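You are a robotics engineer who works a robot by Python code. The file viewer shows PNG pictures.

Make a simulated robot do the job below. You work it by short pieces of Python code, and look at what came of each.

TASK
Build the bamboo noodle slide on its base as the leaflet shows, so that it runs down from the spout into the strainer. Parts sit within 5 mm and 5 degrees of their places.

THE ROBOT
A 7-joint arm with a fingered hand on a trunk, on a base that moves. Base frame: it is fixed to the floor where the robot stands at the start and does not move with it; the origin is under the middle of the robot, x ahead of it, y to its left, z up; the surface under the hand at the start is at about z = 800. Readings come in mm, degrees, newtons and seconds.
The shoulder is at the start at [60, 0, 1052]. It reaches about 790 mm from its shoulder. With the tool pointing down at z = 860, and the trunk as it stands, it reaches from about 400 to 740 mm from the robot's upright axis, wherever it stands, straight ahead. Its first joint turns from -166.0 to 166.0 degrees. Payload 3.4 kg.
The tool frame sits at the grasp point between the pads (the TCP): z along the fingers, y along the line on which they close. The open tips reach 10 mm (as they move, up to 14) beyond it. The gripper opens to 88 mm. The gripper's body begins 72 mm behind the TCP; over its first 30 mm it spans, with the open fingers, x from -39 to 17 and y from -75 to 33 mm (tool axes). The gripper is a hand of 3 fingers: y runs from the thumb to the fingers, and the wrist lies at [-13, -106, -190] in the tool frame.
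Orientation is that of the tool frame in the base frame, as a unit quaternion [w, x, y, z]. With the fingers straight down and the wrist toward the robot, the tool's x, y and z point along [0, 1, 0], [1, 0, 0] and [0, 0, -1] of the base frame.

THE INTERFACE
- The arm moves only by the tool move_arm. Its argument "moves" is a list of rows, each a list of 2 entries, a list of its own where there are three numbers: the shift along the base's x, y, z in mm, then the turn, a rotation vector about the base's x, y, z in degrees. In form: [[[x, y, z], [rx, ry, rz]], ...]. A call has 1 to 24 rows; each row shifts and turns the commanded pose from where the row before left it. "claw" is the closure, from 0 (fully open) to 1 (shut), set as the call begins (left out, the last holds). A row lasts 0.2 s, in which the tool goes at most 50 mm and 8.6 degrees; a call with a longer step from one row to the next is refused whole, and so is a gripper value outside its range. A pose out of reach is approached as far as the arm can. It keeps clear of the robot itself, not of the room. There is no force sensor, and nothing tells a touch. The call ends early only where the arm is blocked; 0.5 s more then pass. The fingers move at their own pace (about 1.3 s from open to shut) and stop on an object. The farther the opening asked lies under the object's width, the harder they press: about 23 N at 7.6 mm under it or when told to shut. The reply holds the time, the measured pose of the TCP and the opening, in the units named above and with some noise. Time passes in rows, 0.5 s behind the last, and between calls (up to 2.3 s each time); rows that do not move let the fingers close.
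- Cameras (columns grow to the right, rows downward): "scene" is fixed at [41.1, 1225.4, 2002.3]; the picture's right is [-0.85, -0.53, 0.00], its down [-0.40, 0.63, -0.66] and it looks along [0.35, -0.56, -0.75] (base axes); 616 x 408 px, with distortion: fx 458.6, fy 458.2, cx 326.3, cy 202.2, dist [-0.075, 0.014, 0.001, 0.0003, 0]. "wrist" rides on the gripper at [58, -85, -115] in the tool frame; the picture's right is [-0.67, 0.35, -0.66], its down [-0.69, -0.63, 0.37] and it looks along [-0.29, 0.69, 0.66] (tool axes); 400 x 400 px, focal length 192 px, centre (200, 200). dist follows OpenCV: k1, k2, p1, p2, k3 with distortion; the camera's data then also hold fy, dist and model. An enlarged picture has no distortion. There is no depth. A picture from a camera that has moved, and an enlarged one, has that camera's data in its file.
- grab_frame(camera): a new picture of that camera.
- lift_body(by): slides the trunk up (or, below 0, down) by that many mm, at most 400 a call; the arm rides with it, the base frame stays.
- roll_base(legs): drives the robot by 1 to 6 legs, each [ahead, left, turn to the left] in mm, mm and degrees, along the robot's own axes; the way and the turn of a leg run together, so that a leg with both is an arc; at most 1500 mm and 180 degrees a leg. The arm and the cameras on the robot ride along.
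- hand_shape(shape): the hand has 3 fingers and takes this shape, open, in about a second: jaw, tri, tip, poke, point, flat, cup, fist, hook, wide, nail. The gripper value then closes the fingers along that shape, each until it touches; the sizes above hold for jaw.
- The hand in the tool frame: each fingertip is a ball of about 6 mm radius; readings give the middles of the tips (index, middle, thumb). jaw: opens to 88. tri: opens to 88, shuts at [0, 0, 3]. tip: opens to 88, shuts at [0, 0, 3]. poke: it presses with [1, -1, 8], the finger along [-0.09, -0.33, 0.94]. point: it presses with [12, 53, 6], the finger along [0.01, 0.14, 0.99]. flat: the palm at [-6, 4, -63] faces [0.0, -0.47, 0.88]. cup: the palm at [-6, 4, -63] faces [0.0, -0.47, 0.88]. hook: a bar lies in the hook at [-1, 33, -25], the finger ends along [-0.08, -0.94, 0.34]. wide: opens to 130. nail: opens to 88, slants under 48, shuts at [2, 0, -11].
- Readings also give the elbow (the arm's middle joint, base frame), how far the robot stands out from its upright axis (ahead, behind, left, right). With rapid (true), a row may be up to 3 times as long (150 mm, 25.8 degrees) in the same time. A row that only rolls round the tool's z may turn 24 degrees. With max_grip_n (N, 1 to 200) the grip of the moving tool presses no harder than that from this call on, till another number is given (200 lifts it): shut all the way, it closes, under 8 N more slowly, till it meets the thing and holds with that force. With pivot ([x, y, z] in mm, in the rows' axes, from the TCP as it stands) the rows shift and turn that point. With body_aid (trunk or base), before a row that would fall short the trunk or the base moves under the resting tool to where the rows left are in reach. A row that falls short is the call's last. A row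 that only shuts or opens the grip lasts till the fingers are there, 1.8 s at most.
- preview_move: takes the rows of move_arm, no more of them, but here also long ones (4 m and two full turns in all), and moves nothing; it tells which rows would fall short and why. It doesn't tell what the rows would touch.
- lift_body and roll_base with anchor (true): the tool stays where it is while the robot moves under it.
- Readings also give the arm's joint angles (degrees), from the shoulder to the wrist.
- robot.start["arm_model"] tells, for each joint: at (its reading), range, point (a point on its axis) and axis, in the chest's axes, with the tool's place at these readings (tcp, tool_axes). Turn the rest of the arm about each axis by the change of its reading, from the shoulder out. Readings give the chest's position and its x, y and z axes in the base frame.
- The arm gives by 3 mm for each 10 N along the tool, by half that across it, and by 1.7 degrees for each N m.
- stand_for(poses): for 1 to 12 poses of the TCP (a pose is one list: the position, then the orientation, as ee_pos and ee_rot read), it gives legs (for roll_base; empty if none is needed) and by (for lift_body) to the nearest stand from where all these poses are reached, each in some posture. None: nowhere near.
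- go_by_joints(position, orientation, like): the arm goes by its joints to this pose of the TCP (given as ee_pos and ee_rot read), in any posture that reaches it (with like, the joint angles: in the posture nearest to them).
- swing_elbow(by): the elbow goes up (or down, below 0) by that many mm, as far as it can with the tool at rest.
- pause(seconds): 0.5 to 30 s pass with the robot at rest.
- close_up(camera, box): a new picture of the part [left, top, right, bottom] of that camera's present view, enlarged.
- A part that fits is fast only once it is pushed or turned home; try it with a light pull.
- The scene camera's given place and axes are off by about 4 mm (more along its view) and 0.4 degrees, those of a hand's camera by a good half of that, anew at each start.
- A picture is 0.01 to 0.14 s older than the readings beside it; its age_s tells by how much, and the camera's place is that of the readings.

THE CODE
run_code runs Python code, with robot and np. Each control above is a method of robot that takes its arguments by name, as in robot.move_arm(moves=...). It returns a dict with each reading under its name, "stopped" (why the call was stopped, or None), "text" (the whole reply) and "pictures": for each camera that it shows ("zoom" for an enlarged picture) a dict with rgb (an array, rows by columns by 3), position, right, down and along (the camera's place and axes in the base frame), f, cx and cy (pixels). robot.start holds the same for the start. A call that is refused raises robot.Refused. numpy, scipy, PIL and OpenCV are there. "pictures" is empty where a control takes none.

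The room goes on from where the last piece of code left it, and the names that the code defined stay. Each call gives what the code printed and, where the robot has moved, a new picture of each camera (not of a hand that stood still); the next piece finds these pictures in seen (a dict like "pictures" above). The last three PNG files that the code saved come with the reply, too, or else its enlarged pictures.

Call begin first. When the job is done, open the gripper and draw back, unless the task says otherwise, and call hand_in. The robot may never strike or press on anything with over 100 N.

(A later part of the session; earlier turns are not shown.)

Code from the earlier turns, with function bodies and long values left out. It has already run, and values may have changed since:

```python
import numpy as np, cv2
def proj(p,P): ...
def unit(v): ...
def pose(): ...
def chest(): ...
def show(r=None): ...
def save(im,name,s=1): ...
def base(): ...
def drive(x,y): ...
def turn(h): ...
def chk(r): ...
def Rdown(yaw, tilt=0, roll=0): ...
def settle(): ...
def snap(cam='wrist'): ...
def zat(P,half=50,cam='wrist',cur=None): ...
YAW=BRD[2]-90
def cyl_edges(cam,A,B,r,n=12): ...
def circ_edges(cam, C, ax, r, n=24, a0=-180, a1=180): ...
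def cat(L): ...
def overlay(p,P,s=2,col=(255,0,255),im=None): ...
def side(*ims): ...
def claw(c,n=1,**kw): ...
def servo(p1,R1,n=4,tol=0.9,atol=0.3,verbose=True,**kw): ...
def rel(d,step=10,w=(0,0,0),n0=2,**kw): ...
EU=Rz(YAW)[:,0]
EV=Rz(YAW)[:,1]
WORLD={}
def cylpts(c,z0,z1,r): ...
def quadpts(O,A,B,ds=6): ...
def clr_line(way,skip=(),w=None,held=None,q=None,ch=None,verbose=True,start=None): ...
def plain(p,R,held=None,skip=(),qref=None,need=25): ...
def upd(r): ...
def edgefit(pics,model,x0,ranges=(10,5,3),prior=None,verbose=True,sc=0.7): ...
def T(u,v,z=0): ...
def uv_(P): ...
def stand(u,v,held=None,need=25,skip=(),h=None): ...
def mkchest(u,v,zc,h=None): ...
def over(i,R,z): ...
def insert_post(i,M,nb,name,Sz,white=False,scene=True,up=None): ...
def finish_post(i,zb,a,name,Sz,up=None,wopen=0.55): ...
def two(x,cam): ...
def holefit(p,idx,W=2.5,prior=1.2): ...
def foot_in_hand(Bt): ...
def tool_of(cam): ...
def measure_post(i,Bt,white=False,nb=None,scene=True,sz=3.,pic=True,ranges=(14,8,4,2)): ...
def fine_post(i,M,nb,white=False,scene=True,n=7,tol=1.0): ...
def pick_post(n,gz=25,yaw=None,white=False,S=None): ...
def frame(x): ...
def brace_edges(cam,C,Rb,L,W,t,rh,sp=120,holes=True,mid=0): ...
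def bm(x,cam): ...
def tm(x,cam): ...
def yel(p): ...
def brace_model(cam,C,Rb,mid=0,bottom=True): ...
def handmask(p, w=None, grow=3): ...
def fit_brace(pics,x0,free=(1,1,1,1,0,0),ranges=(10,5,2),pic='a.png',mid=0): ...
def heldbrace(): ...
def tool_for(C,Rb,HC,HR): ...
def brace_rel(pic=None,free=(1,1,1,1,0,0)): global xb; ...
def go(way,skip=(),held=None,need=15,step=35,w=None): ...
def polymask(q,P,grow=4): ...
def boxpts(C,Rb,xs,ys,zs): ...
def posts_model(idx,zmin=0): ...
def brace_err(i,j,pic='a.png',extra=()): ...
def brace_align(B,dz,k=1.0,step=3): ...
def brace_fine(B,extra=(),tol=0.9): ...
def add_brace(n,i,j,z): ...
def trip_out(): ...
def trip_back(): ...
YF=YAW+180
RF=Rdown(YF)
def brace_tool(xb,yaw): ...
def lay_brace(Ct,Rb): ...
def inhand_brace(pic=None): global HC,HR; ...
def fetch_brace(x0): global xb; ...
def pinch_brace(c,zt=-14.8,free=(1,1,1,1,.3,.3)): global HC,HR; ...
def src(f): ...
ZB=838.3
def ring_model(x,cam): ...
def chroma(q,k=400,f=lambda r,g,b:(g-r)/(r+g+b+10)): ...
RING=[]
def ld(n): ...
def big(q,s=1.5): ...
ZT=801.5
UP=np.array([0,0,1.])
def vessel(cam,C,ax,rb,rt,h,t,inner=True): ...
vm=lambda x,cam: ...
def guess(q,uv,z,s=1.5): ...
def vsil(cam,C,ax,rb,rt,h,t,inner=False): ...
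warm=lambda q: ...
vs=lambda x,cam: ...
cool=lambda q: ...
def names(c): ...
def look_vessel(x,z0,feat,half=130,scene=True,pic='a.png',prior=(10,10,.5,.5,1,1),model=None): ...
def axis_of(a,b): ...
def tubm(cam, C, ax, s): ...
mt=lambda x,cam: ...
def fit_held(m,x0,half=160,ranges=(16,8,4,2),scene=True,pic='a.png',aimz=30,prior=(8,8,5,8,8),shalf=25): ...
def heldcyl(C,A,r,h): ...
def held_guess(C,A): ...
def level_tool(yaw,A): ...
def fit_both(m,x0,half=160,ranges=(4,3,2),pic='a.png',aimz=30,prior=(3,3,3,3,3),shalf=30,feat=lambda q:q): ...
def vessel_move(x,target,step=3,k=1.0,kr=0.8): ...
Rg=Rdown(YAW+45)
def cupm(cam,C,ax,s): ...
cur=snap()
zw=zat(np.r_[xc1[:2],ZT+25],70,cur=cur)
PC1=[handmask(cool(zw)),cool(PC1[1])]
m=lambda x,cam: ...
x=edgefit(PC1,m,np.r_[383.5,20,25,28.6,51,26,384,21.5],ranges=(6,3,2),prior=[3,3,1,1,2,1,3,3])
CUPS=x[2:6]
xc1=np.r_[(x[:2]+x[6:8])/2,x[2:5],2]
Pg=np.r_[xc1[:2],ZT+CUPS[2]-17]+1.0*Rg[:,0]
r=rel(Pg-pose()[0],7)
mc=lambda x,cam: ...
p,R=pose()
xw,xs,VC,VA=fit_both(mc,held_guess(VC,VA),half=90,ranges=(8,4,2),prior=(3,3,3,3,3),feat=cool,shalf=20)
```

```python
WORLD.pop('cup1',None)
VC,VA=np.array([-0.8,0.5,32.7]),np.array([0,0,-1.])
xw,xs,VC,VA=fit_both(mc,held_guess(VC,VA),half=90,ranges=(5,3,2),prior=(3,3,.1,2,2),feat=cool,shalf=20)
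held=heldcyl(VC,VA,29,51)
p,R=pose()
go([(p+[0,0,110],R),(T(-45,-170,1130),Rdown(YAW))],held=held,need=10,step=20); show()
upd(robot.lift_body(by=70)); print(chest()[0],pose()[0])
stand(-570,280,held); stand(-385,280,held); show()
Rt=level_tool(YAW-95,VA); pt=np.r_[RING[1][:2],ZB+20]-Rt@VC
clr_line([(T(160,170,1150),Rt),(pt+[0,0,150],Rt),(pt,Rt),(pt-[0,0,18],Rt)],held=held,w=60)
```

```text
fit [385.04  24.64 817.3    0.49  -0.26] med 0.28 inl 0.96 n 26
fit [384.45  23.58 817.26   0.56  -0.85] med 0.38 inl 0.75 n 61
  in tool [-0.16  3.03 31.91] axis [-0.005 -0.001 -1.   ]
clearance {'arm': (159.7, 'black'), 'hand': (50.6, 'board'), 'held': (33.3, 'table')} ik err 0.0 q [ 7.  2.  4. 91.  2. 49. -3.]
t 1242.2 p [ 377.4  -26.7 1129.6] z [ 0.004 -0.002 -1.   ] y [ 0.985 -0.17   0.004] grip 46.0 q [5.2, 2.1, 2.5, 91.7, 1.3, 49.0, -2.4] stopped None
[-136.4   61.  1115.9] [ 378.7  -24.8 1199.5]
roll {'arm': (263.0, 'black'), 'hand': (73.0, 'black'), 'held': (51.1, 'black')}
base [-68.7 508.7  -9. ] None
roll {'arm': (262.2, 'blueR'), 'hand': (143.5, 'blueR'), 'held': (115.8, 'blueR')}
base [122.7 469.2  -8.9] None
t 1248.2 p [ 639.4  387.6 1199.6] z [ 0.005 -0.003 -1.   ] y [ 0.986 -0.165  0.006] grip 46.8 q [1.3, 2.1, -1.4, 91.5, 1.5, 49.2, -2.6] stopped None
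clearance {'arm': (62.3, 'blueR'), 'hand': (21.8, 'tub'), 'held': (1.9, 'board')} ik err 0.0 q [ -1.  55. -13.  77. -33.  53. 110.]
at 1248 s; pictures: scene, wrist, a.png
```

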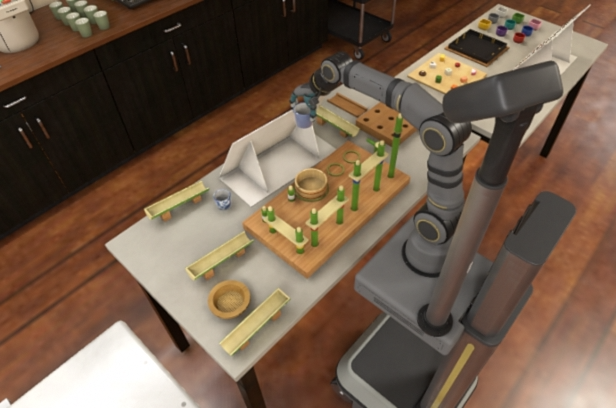

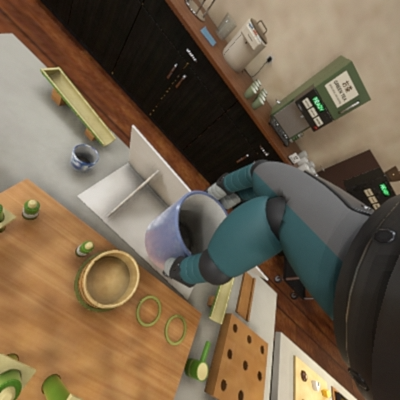

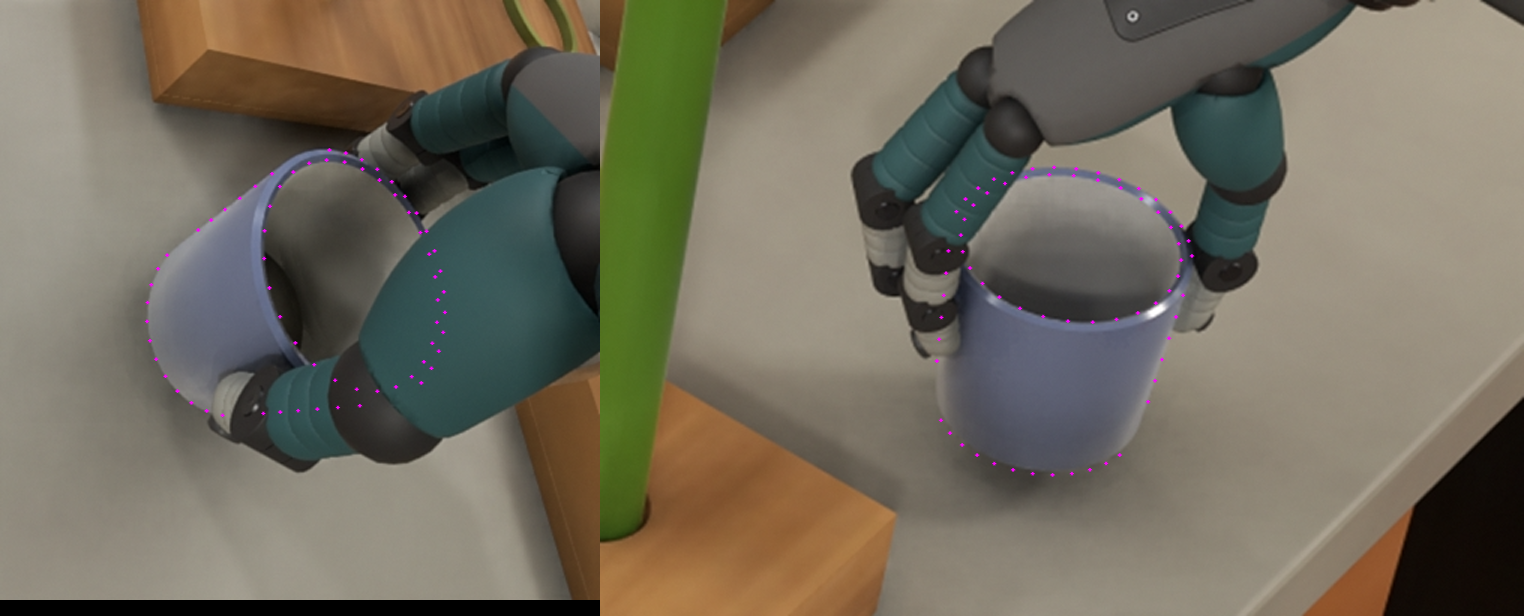

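```python
go([(T(160,170,1150),Rt),(pt+[0,0,150],Rt),(pt+[0,0,30],Rt)],held=held,need=12,step=22,w=60)
go([(pt,Rt)],held=held,need=8,step=10); settle(); show()
xw,xs,c,a=fit_both(mc,held_guess(VC,VA),half=100,ranges=(5,3,2),prior=(3,3,.1,2,2),feat=cool,shalf=20)
print('err',xw[:2]-RING[1][:2],xs[:2]-RING[1][:2],xw[2]-ZB)
```

```text
clearance {'arm': (88.3, 'blueR'), 'hand': (40.0, 'tub'), 'held': (41.6, 'tub')} ik err 0.0 q [ -1.  48. -13.  78. -33.  57. 107.]
clearance {'arm': (72.1, 'blueR'), 'hand': (30.9, 'tub'), 'held': (19.8, 'board')} ik err 0.0 q [ -2.  52. -14.  78. -32.  54. 108.]
t 1256.9 p [635.8 216.4 890.7] z [-0.005  0.005 -1.   ] y [-0.248 -0.969 -0.003] grip 46.6 q [-1.8, 52.8, -14.5, 77.2, -31.7, 54.7, 107.9] stopped None
fit [634.2  214.51 858.79   0.6    0.22] med 0.25 inl 1.00 n 26
fit [636.27 213.25 858.76   0.19   0.23] med 0.60 inl 0.86 n 59
  in tool [-0.17  3.65 32.28] axis [ 0.003 -0.007 -1.   ]
err [0.203 1.331] [2.281 0.07 ] 20.48706092244231
at 1257 s; pictures: scene, wrist, a.png
```

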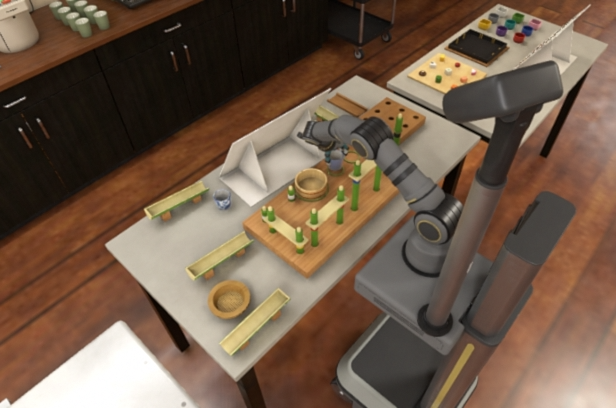

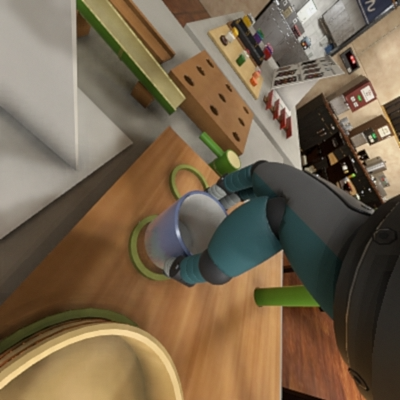

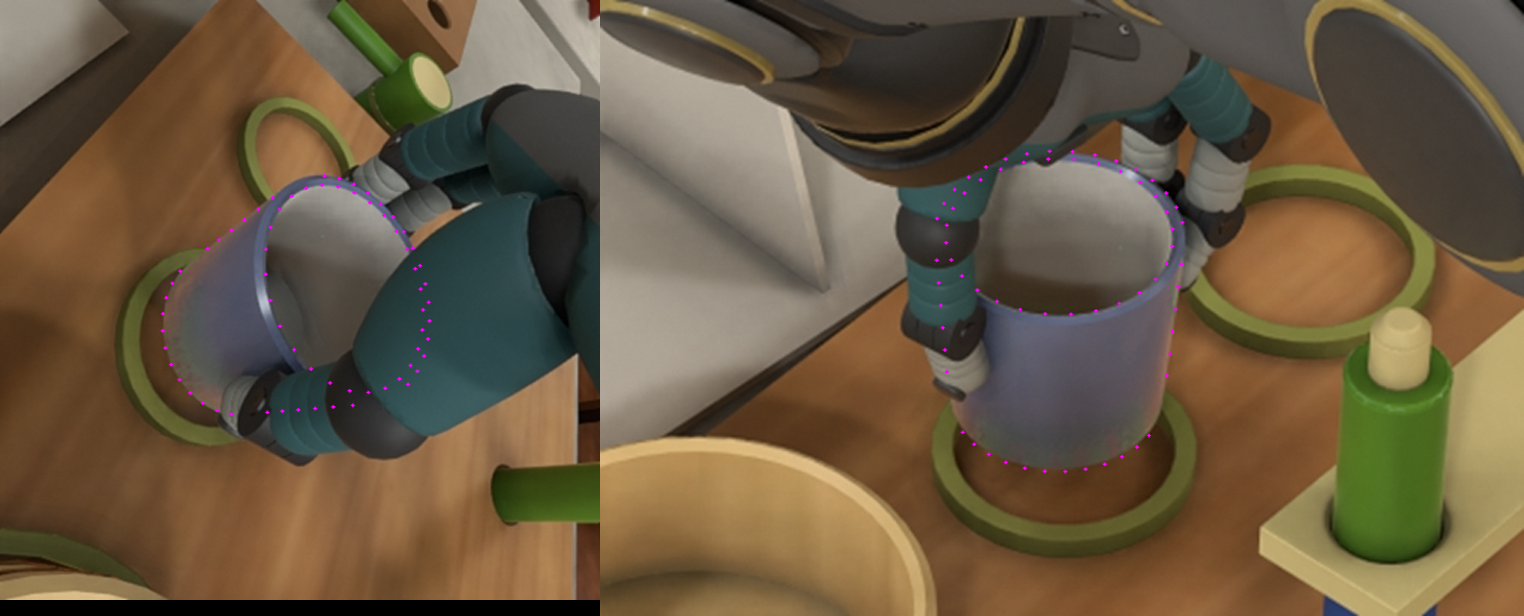

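```python
def hullmask(q,P,grow=5):
    uv=proj(q,P).astype(np.float32); h,w=q['rgb'].shape[:2]; m=np.zeros((h,w),np.uint8); cv2.fillConvexPoly(m,cv2.convexHull(uv).astype(np.int32),1)
    m=cv2.dilate(m,np.ones((2*grow+1,2*grow+1),np.uint8)); q=dict(q); q['mask']=(m==0)&q.get('mask',True); return q
def cup_err(ri,feat=cool,pic='a.png',scene=True):
    global VC,VA
    x0=held_guess(VC,VA); cur=snap(); zw=zat(x0[:3]+[0,0,25],100,cur=cur); p,R=tool_of(cur); zs=zat(x0[:3]+[0,0,25],20,cam='scene'); ims=[]; E=[]
    for q in (zw,zs)[:1+scene]:
        q1=handmask(feat(q)) if q is zw else feat(q)
        x=edgefit([q1],mc,x0,ranges=(5,3,2),prior=[3,3,.1,2,2] if q is zw else [3,3,.1,.3,.3],verbose=False); qq=edgefit.q
        q2=hullmask(handmask(chroma(q)) if q is zw else chroma(q),heldcyl(x[:3],axis_of(x[3],x[4]),32,52)[:,:3])
        y=edgefit([q2],ring_model,RING[ri],ranges=(5,3,2),prior=[3,3,.01,.01,.01],verbose=False)
        print('  cup-ring',(x[:2]-y[:2]).round(2),'z',(x[2]-ZB).round(1),'tilt',x[3:].round(1),'ring off',(y-RING[ri])[:2].round(2),np.round(qq,2),np.round(edgefit.q,2))
        E.append(np.r_[x[:2]-y[:2]+RING[ri][:2],x[2:]]); ims.append(overlay(q,np.vstack([mc(x,q)[0],ring_model(y,q)[0]]),1.5))
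        if q is zw: x0=x
    save(side(*ims),pic); return np.mean(E,0)
vessel_move((xw+xs)/2,np.r_[RING[1][:2],ZB+9],k=0.8)
x=cup_err(1)
```

```text
cup-ring [ 0.58 -1.87] z 7.2 tilt [ 0.5 -0.3] ring off [0.01 0.4 ] [ 0.29  0.96 26.  ] [ 0.07  1.   13.  ]
  cup-ring [ 2.56 -2.41] z 7.2 tilt [ 0.3 -0.2] ring off [-0.61  0.61] [ 0.44  0.8  59.  ] [ 0.31  1.   25.  ]
at 1259 s; pictures: scene, wrist, a.png
```

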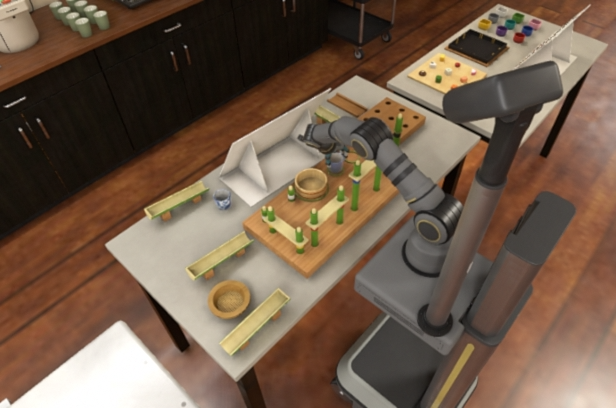

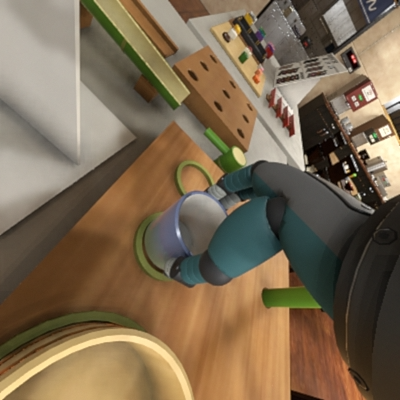

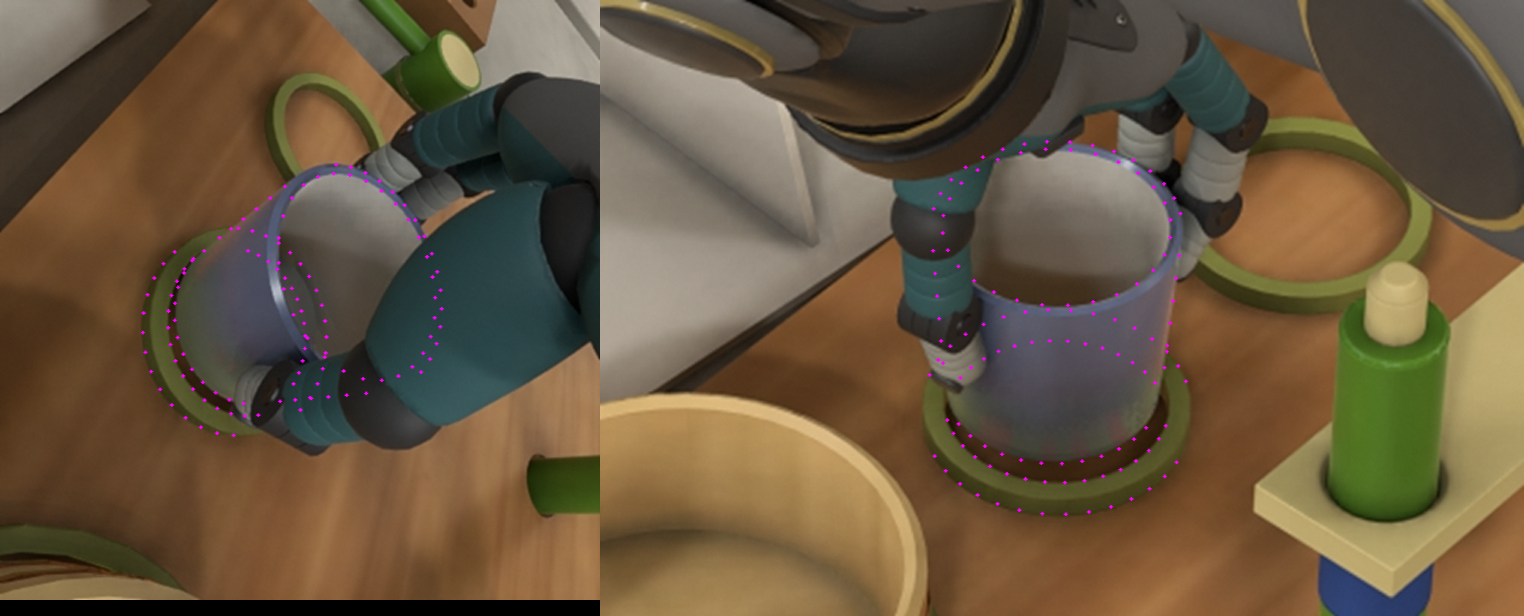

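```python
VC=np.array([0.6,2.3,30.1])
for k in range(3):
    x=cup_err(1)
    e=x[:2]-RING[1][:2]
    if np.linalg.norm(e)<0.8: break
    vessel_move(x,np.r_[RING[1][:2],ZB+9],k=0.8)
print(e)
```

```text
cup-ring [ 1.14 -1.18] z 9.0 tilt [0.7 0.3] ring off [0.03 0.35] [ 0.27  1.   26.  ] [ 0.03  1.   13.  ]
  cup-ring [ 1.58 -1.36] z 9.0 tilt [0.4 0.4] ring off [-0.38  0.28] [ 0.61  0.7  61.  ] [ 0.27  1.   25.  ]
  cup-ring [-0.65  0.42] z 9.6 tilt [0.3 0. ] ring off [-0.42  0.63] [ 0.26  1.   26.  ] [ 0.05  1.   13.  ]
  cup-ring [-0.26  0.38] z 9.6 tilt [-0.   0.2] ring off [-0.75  0.65] [ 0.58  0.66 59.  ] [ 0.27  1.   20.  ]
[-0.458  0.4  ]
at 1260 s; pictures: scene, wrist, a.png
```

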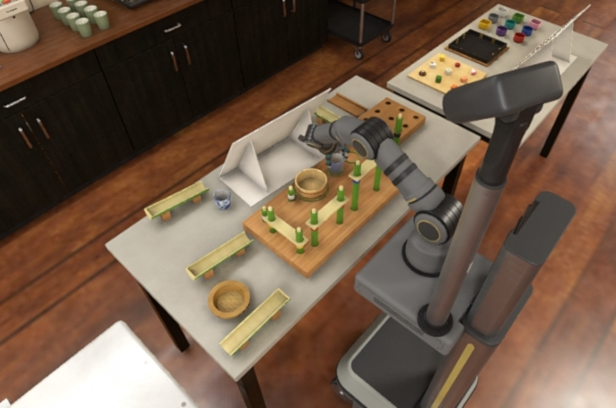

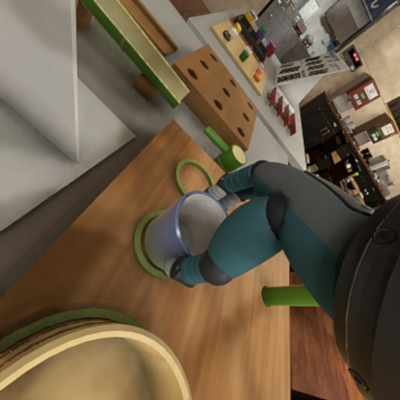

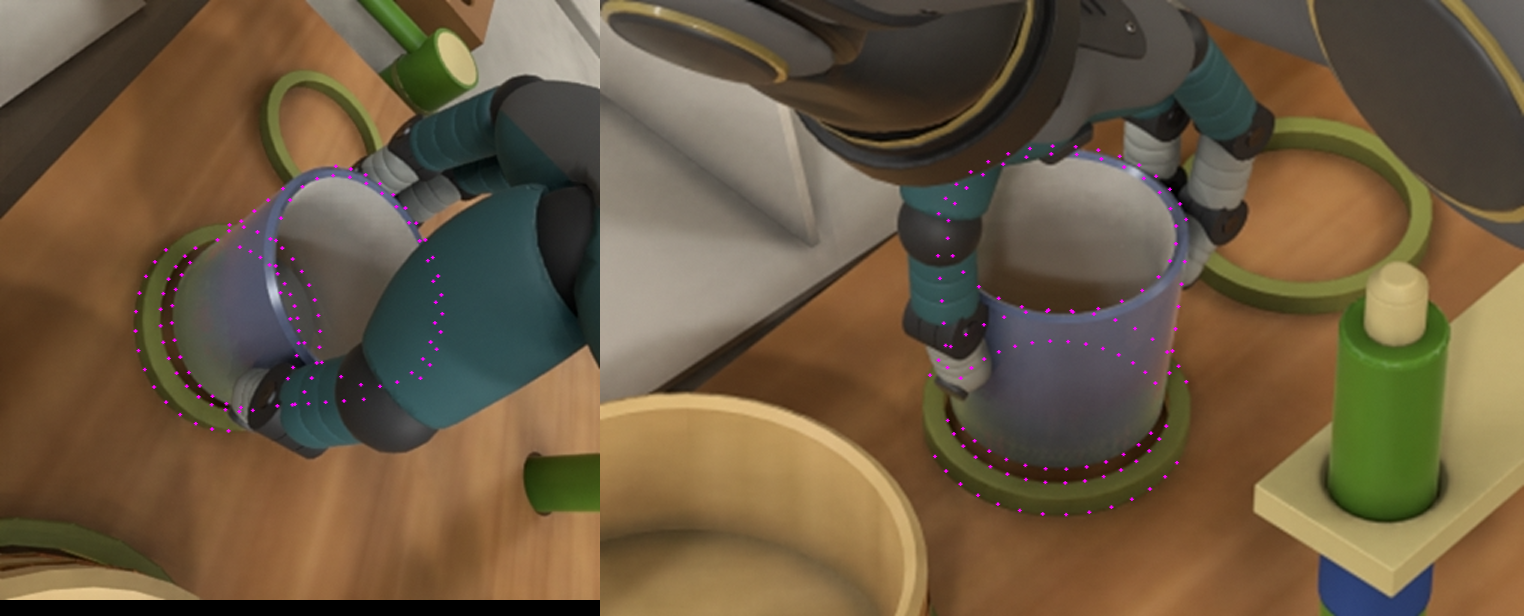

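```python
r=rel([0.3,-0.3,-9.0],1.5); assert not r['stopped']; settle(); show()
x=cup_err(1)
```

```text
t 1262.4 p [632.4 216.1 870.4] z [ 0.001  0.004 -1.   ] y [-0.248 -0.969 -0.004] grip 46.4 q [-0.7, 54.6, -13.2, 77.9, -33.4, 52.4, 110.3] stopped None
  cup-ring [-1.4  -1.86] z 2.0 tilt [0.9 1.9] ring off [-1.99  1.3 ] [ 0.32  0.96 25.  ] [ 0.04  1.   12.  ]
  cup-ring [-2.06 -1.26] z 2.0 tilt [0.9 1.9] ring off [-0.54  0.56] [ 0.85  0.58 60.  ] [ 0.08  1.   14.  ]
at 1262 s; pictures: scene, wrist, a.png
```

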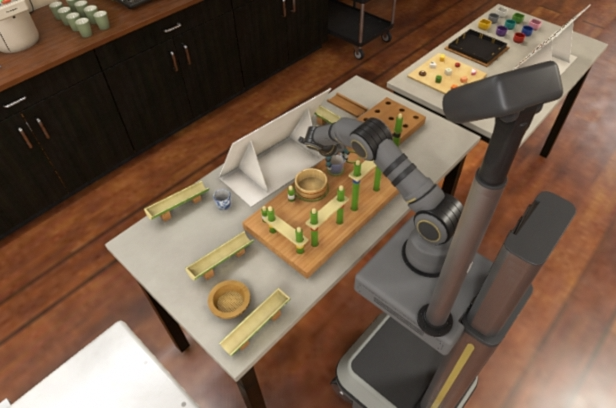

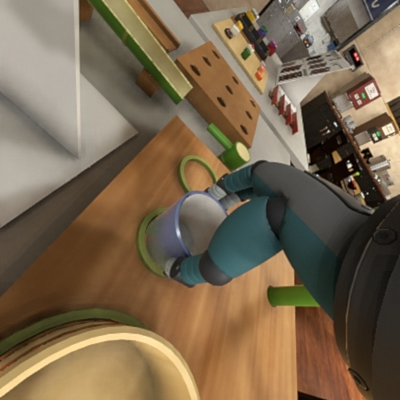

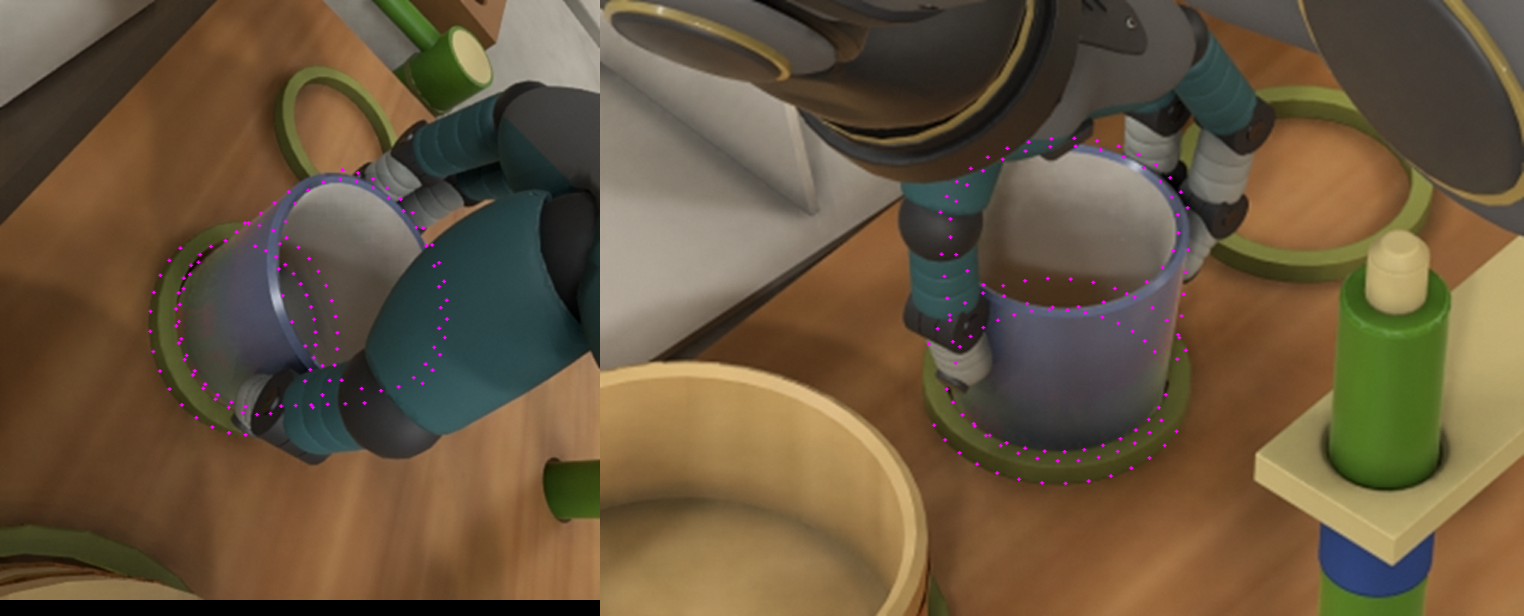

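```python
rel([0.6,0,-1.0],1); claw(0.24,3); rel([0,0,40],8); rel([0,0,70],18); settle()
def cup_top(x,cam):
    ax=axis_of(x[3],x[4]); C=x[:3]; rb,rt,h,ri=CUPS
    L=[circ_edges(cam,C+ax*h,ax,ri,28),circ_edges(cam,C+ax*h,ax,rt,16,95,265)]
    for f in np.linspace(.3,.85,6): L.append(cyl_edges(cam,C+ax*h*f,C+ax*(h*f+.01),rb+(rt-rb)*f,1))
    return cat(L)
xw,xs,c,a=fit_both(cup_top,np.r_[RING[1][:2],ZB,0,0],half=70,ranges=(6,3,2),prior=(3,3,3,2,2),feat=cool,shalf=20)
print(xw[:2]-RING[1][:2],xs[:2]-RING[1][:2])
```

```text
claw 0.24 w 65.7 [[5.7, 39.3, 3.6], [-9.0, 39.0, 2.6], [0.0, -40.1, 2.1]] None
fit [635.12 215.5  840.03  -1.44  -1.27] med 0.31 inl 0.90 n 50
fit [633.1  216.   840.03  -0.42  -0.75] med 0.35 inl 1.00 n 56
  in tool [ -0.04   0.37 137.39] axis [-0.018  0.021 -1.   ]
[1.13  2.318] [-0.893  2.821]
at 1269 s; pictures: scene, wrist, a.png
```

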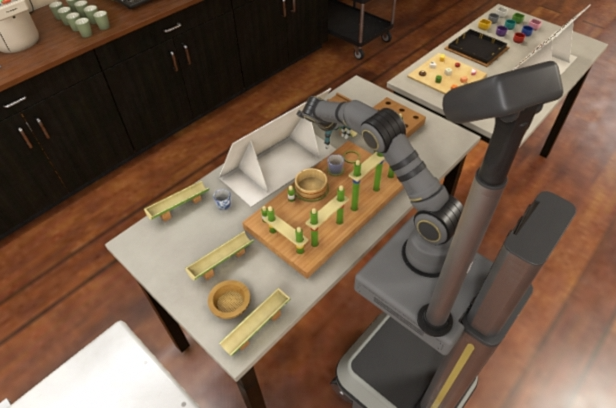

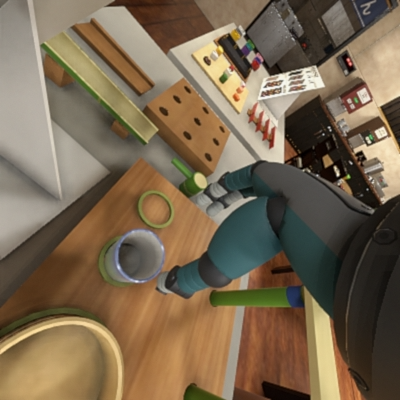

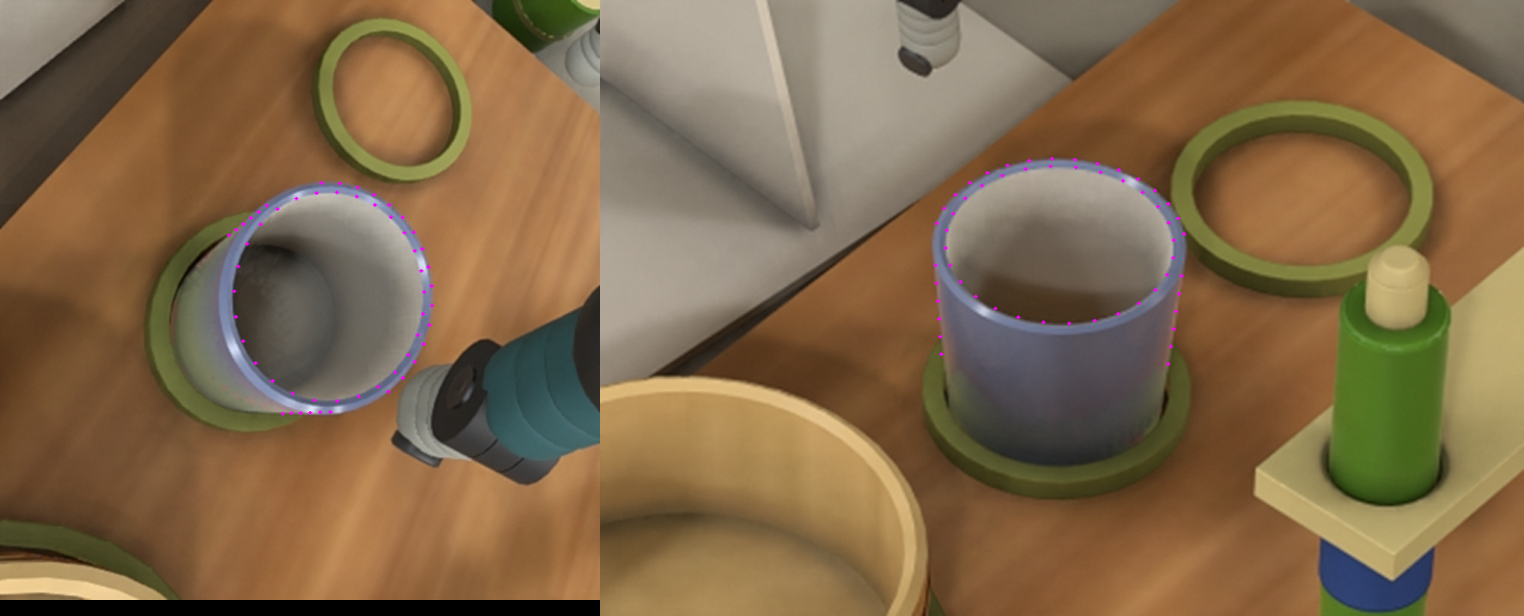

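```python
WORLD['cupA']=cylpts(RING[1],ZB,ZB+51,29)
p,R=pose()
go([(np.r_[p[:2],1150],R),(T(150,200,1200),Rdown(YAW-60)),(T(100,230,1250),Rdown(YAW))],step=25,w=66); show()
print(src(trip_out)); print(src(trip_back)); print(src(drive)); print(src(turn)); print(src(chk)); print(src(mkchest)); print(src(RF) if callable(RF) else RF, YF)
zs=zat(np.array([900,525,830.]),22,cam='scene'); save(big(zs),'a.png'); PC2=[zs]
```

```text
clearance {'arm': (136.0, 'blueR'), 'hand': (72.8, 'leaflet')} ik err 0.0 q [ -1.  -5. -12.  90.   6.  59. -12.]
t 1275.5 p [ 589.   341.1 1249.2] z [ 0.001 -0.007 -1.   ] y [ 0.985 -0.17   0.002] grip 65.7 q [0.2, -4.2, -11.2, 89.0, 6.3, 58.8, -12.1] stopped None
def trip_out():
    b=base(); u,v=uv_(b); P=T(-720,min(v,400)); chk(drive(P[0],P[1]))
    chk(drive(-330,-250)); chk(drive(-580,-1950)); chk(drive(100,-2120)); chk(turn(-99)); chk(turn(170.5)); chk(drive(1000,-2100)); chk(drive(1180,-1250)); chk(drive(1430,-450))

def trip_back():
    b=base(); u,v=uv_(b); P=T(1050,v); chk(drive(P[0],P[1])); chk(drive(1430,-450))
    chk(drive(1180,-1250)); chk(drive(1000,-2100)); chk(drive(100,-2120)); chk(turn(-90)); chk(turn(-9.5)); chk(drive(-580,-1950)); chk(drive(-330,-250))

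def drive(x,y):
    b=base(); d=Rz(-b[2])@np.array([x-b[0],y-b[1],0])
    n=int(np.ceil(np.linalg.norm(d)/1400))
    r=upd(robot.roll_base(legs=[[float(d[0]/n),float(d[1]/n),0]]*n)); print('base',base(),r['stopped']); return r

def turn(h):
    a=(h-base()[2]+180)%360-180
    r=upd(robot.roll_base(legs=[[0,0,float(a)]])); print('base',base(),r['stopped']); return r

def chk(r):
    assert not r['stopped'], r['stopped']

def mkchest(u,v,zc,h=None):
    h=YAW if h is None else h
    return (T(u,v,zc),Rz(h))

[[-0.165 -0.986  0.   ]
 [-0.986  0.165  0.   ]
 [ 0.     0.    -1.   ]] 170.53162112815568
at 1275 s; pictures: scene, wrist, a.png
```

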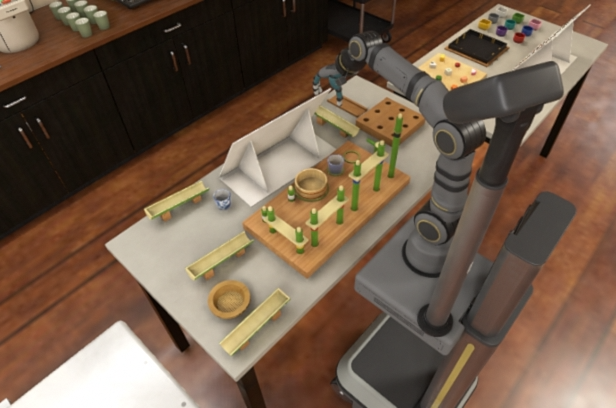

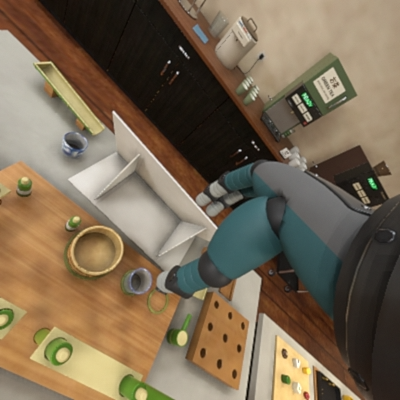

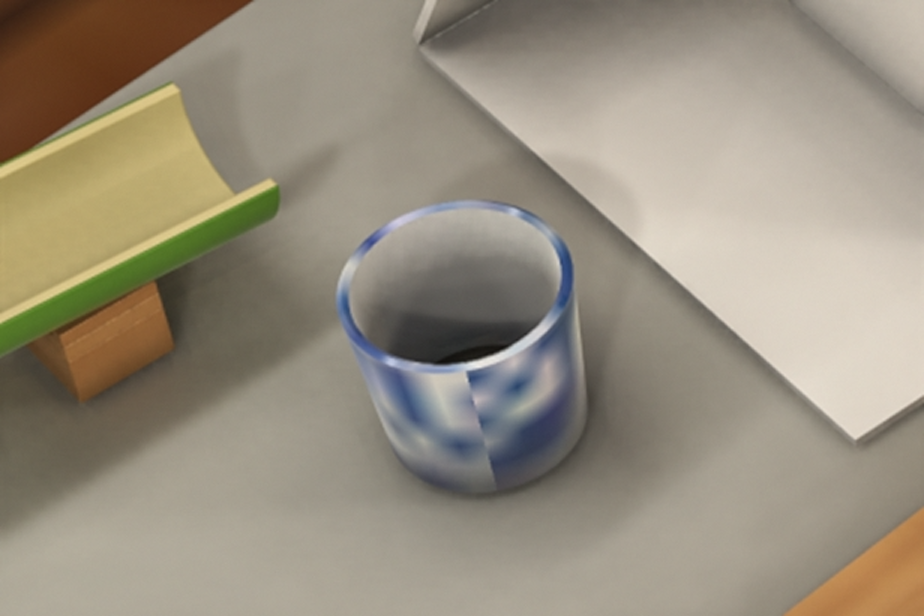

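```python
g=guess(PC2[0],[455,286],ZT+51); print(g)
m=lambda x,cam:cupm(cam,np.r_[x[:2],ZT],UP,CUPS)
xc2=edgefit([cool(PC2[0])],m,g[:2],ranges=(6,3,2),prior=[3,3]); print(uv_(xc2))
WORLD['cup2']=cylpts(xc2,ZT,ZT+51,29)
stand(-500,280)
plain(T(-60,240,1250),Rdown(YAW))
trip_out(); show()
```

```text
[889.251 535.569 852.5  ]
fit [889.37 535.42] med 0.48 inl 0.90 n 67
[364.708 468.94 ]
roll {'arm': (260.5, 'blueR'), 'hand': (178.8, 'blueR')}
base [  6.  492.4  -8.7] None
joint path {'arm': (348.4, 'black'), 'hand': (179.3, 'blueR')}
t 1278.0 p [ 431.8  379.6 1249.4] z [ 0.004 -0.005 -1.   ] y [ 0.987 -0.163  0.005] grip 65.7 q [6.1, -13.8, -4.9, 98.6, 6.0, 58.6, -12.1] stopped None
base [-213.2  529.1   -9. ] None
base [-329.  -251.9   -8.6] None
base [ -600.7 -1925.5    -9.8] None
base [   95.2 -2125.4   -10.2] None
base [   93.5 -2120.7   -99.8] None
base [   98.4 -2120.2   171.3] None
base [  988.7 -2114.3   170.2] None
base [ 1187.1 -1246.6   170.5] None
base [1428.4 -452.   170.7] None
t 1319.3 p [1005.3 -335.1 1249.8] z [-0.001  0.004 -1.   ] y [-0.985  0.17   0.002] grip 65.7 q [6.1, -13.6, -4.9, 98.3, 6.0, 58.9, -12.1] stopped None
at 1319 s; pictures: scene, wrist
```

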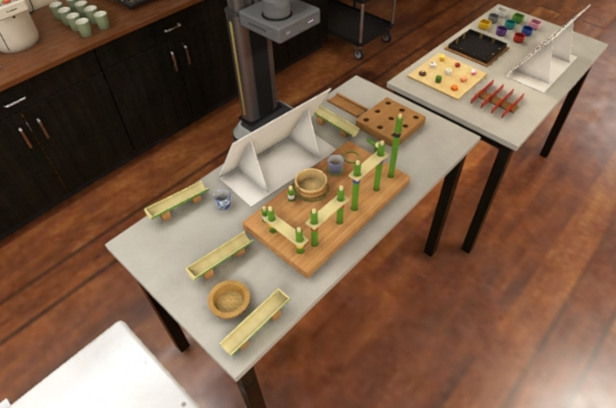

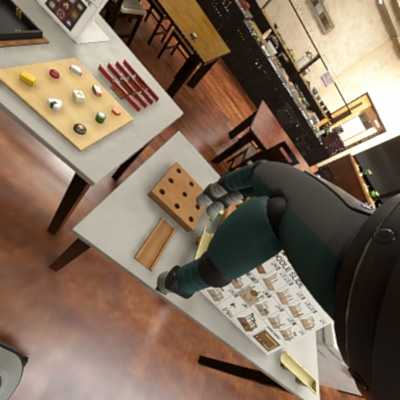

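```python
TZ={k:zat(np.array(P),hf,cam='scene') for k,P,hf in (('A',[520,820,840.],38),('B',[760,705,840.],32),('C',[1030,620,840.],28),('R',[790,-45,840.],22),('S',[635,805,830.],26))}
save(np.vstack([np.hstack([big(TZ['A'],1.25),big(TZ['B'],1.25)]),np.hstack([big(TZ['C'],1.25),big(TZ['R'],1.25)])]),'a.png'); save(big(TZ['S'],2),'b.png')
chk(drive(*T(1050,-100)[:2])); chk(drive(*T(1050,500)[:2])); show(); print(uv_(base()),uv_(pose()[0]))
```

```text
base [1472.  -135.1  171.2] None
base [1572.8  460.7  171.2] None
t 1325.2 p [1148.8  574.7 1249.6] z [ 0.002  0.001 -1.   ] y [-0.987  0.163 -0.001] grip 65.7 q [6.1, -13.6, -4.9, 98.3, 6.0, 58.9, -12.1] stopped None
[1051.118  507.664] [614.141 550.361]
at 1325 s; pictures: scene, wrist, a.png, b.png
```

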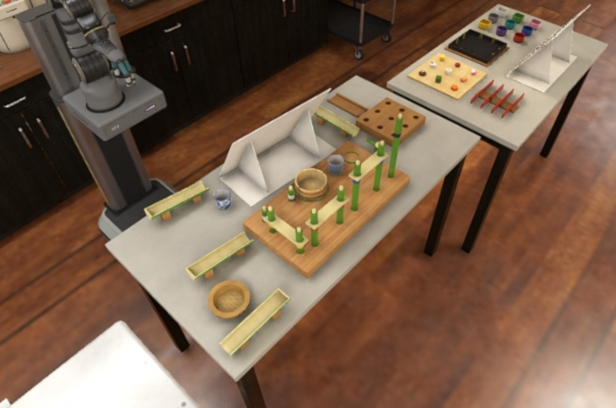

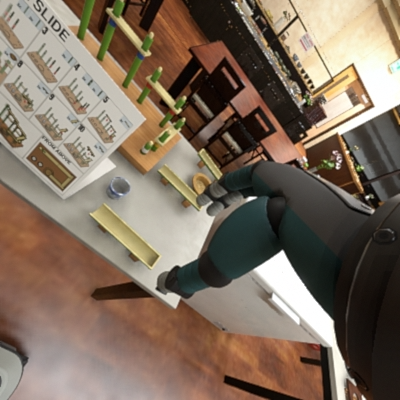

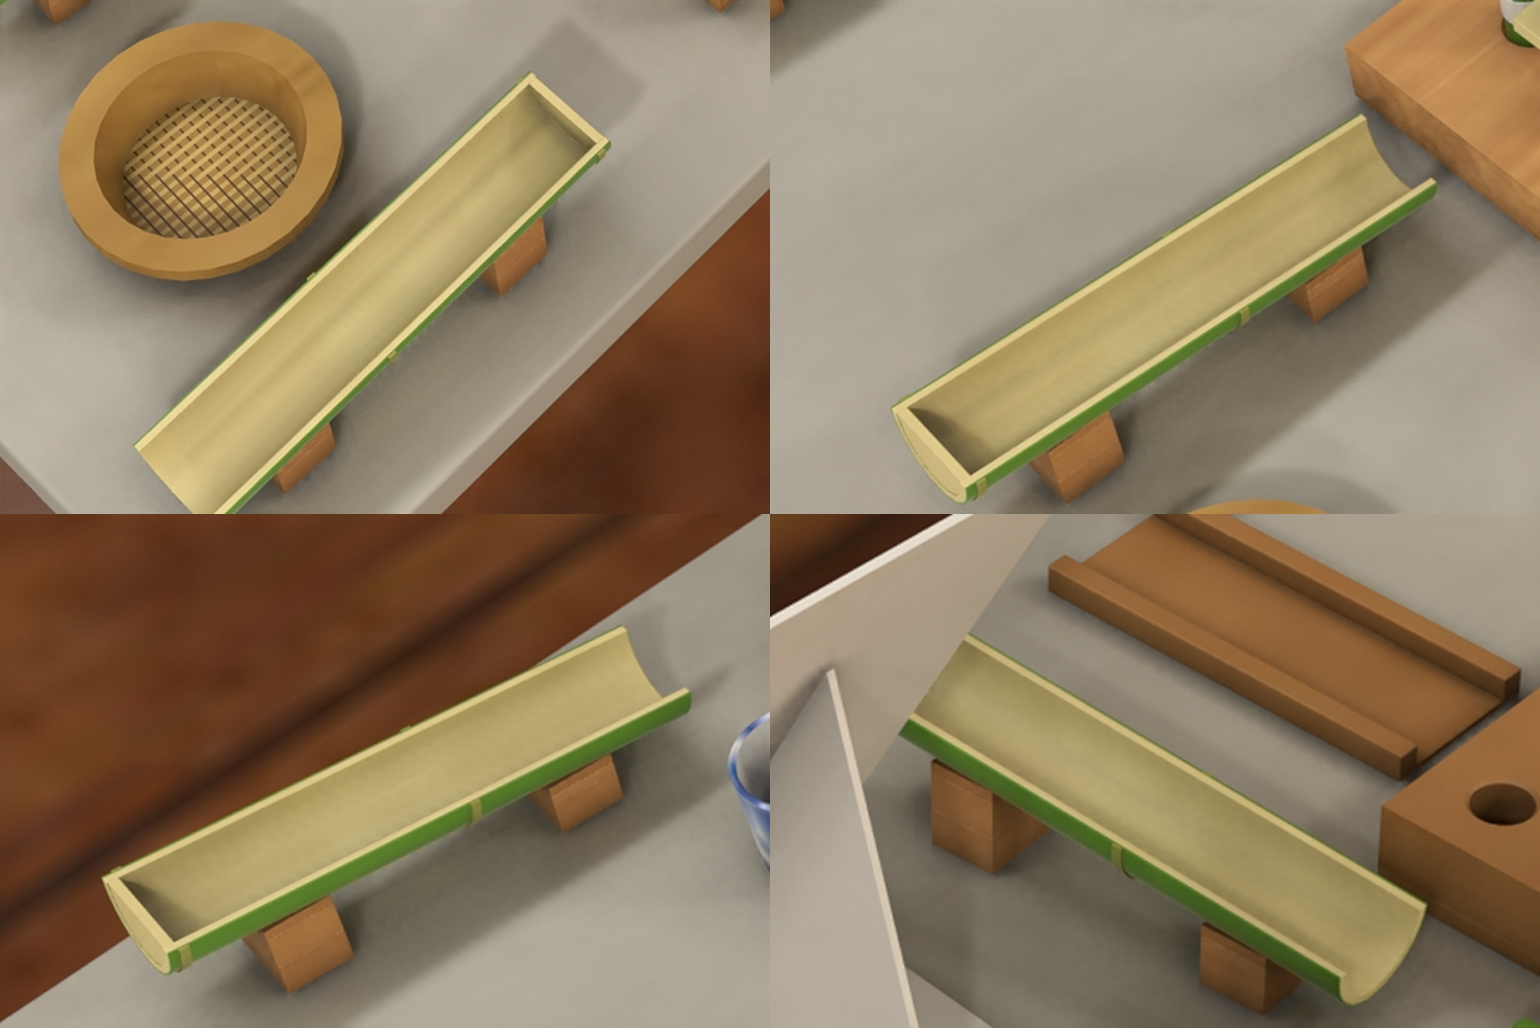

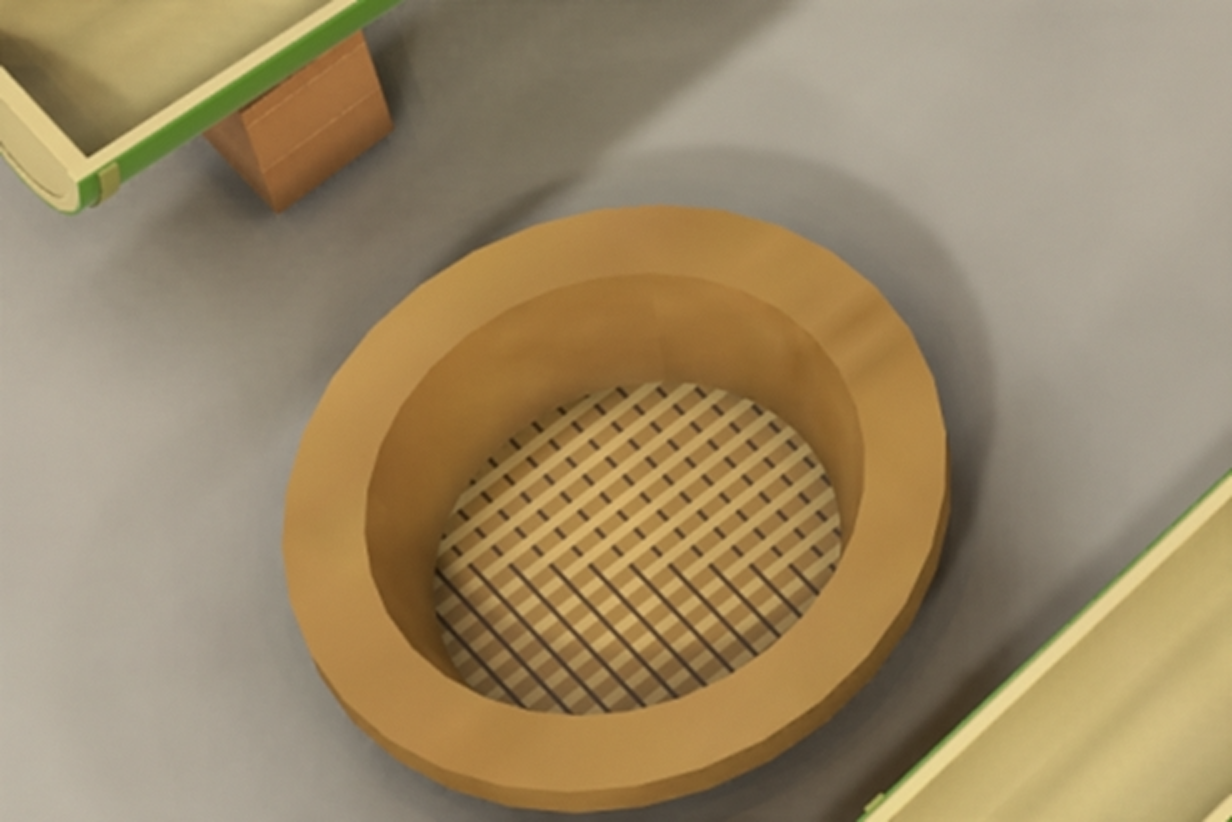

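```python
WORLD['trC']=np.vstack([quadpts(T(460,470,z),EU*60,EV*250,6) for z in (830,862)])
stand(900,520,h=YF); upd(robot.lift_body(by=-70)); claw(0.08,1)
Rg=Rdown(YF-20); Pg=np.r_[xc2[:2],ZT+34]+1.0*Rg[:,0]
clr_line([(Pg+[0,0,250],Rg),(Pg,Rg)],skip=('cup2',))
go([(T(470,600,1100),Rdown(YF))],step=25); settle()
cur=snap(); TW={'C':[zat(T(490,600,840),110,cur=cur)]}
go([(Pg+[0,0,200],Rg),(Pg+[0,0,60],Rg)],step=25); settle(); show()
cur=snap(); TW['C'].append(cur)
xw,xs,c,a=fit_both(mc,np.r_[xc2[:2],ZT,0,0],half=70,ranges=(8,4,2),prior=(3,3,.2,.3,.3),shalf=20)
save(big(TW['C'][0],2),'b.png')
```

```text
roll {'arm': (344.1, 'trC'), 'hand': (248.3, 'leaflet')}
base [1426.7  497.8  171.3] None
claw 0.08 w 80.8 [[5.3, 47.0, 3.0], [-9.5, 45.6, 2.4], [-0.2, -46.2, 2.4]] None
clearance {'arm': (60.0, 'leaflet'), 'hand': (14.0, 'leaflet')} ik err 0.0 q [-21.  32. -11. 112. -68.  14.  97.]
clearance {'arm': (304.7, 'trC'), 'hand': (198.8, 'leaflet')} ik err 0.0 q [  7. -15. -11. 114.  11.  46. -23.]
clearance {'arm': (92.4, 'leaflet'), 'hand': (37.2, 'cup2')} ik err 0.0 q [-11.  22.  -1. 111. -54.  23.  78.]
t 1335.5 p [888.3 532.8 894.8] z [ 0.001 -0.002 -1.   ] y [-0.871  0.491 -0.002] grip 81.0 q [-9.6, 22.7, 1.3, 110.7, -54.6, 23.1, 78.0] stopped None
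fit [886.07 535.13 801.43  -0.26   0.09] med 0.34 inl 0.92 n 52
fit [888.86 535.99 801.48   0.22  -0.21] med 0.31 inl 0.95 n 63
  in tool [-2.46  3.18 93.03] axis [ 0.002  0.002 -1.   ]
at 1335 s; pictures: scene, wrist, a.png, b.png
```

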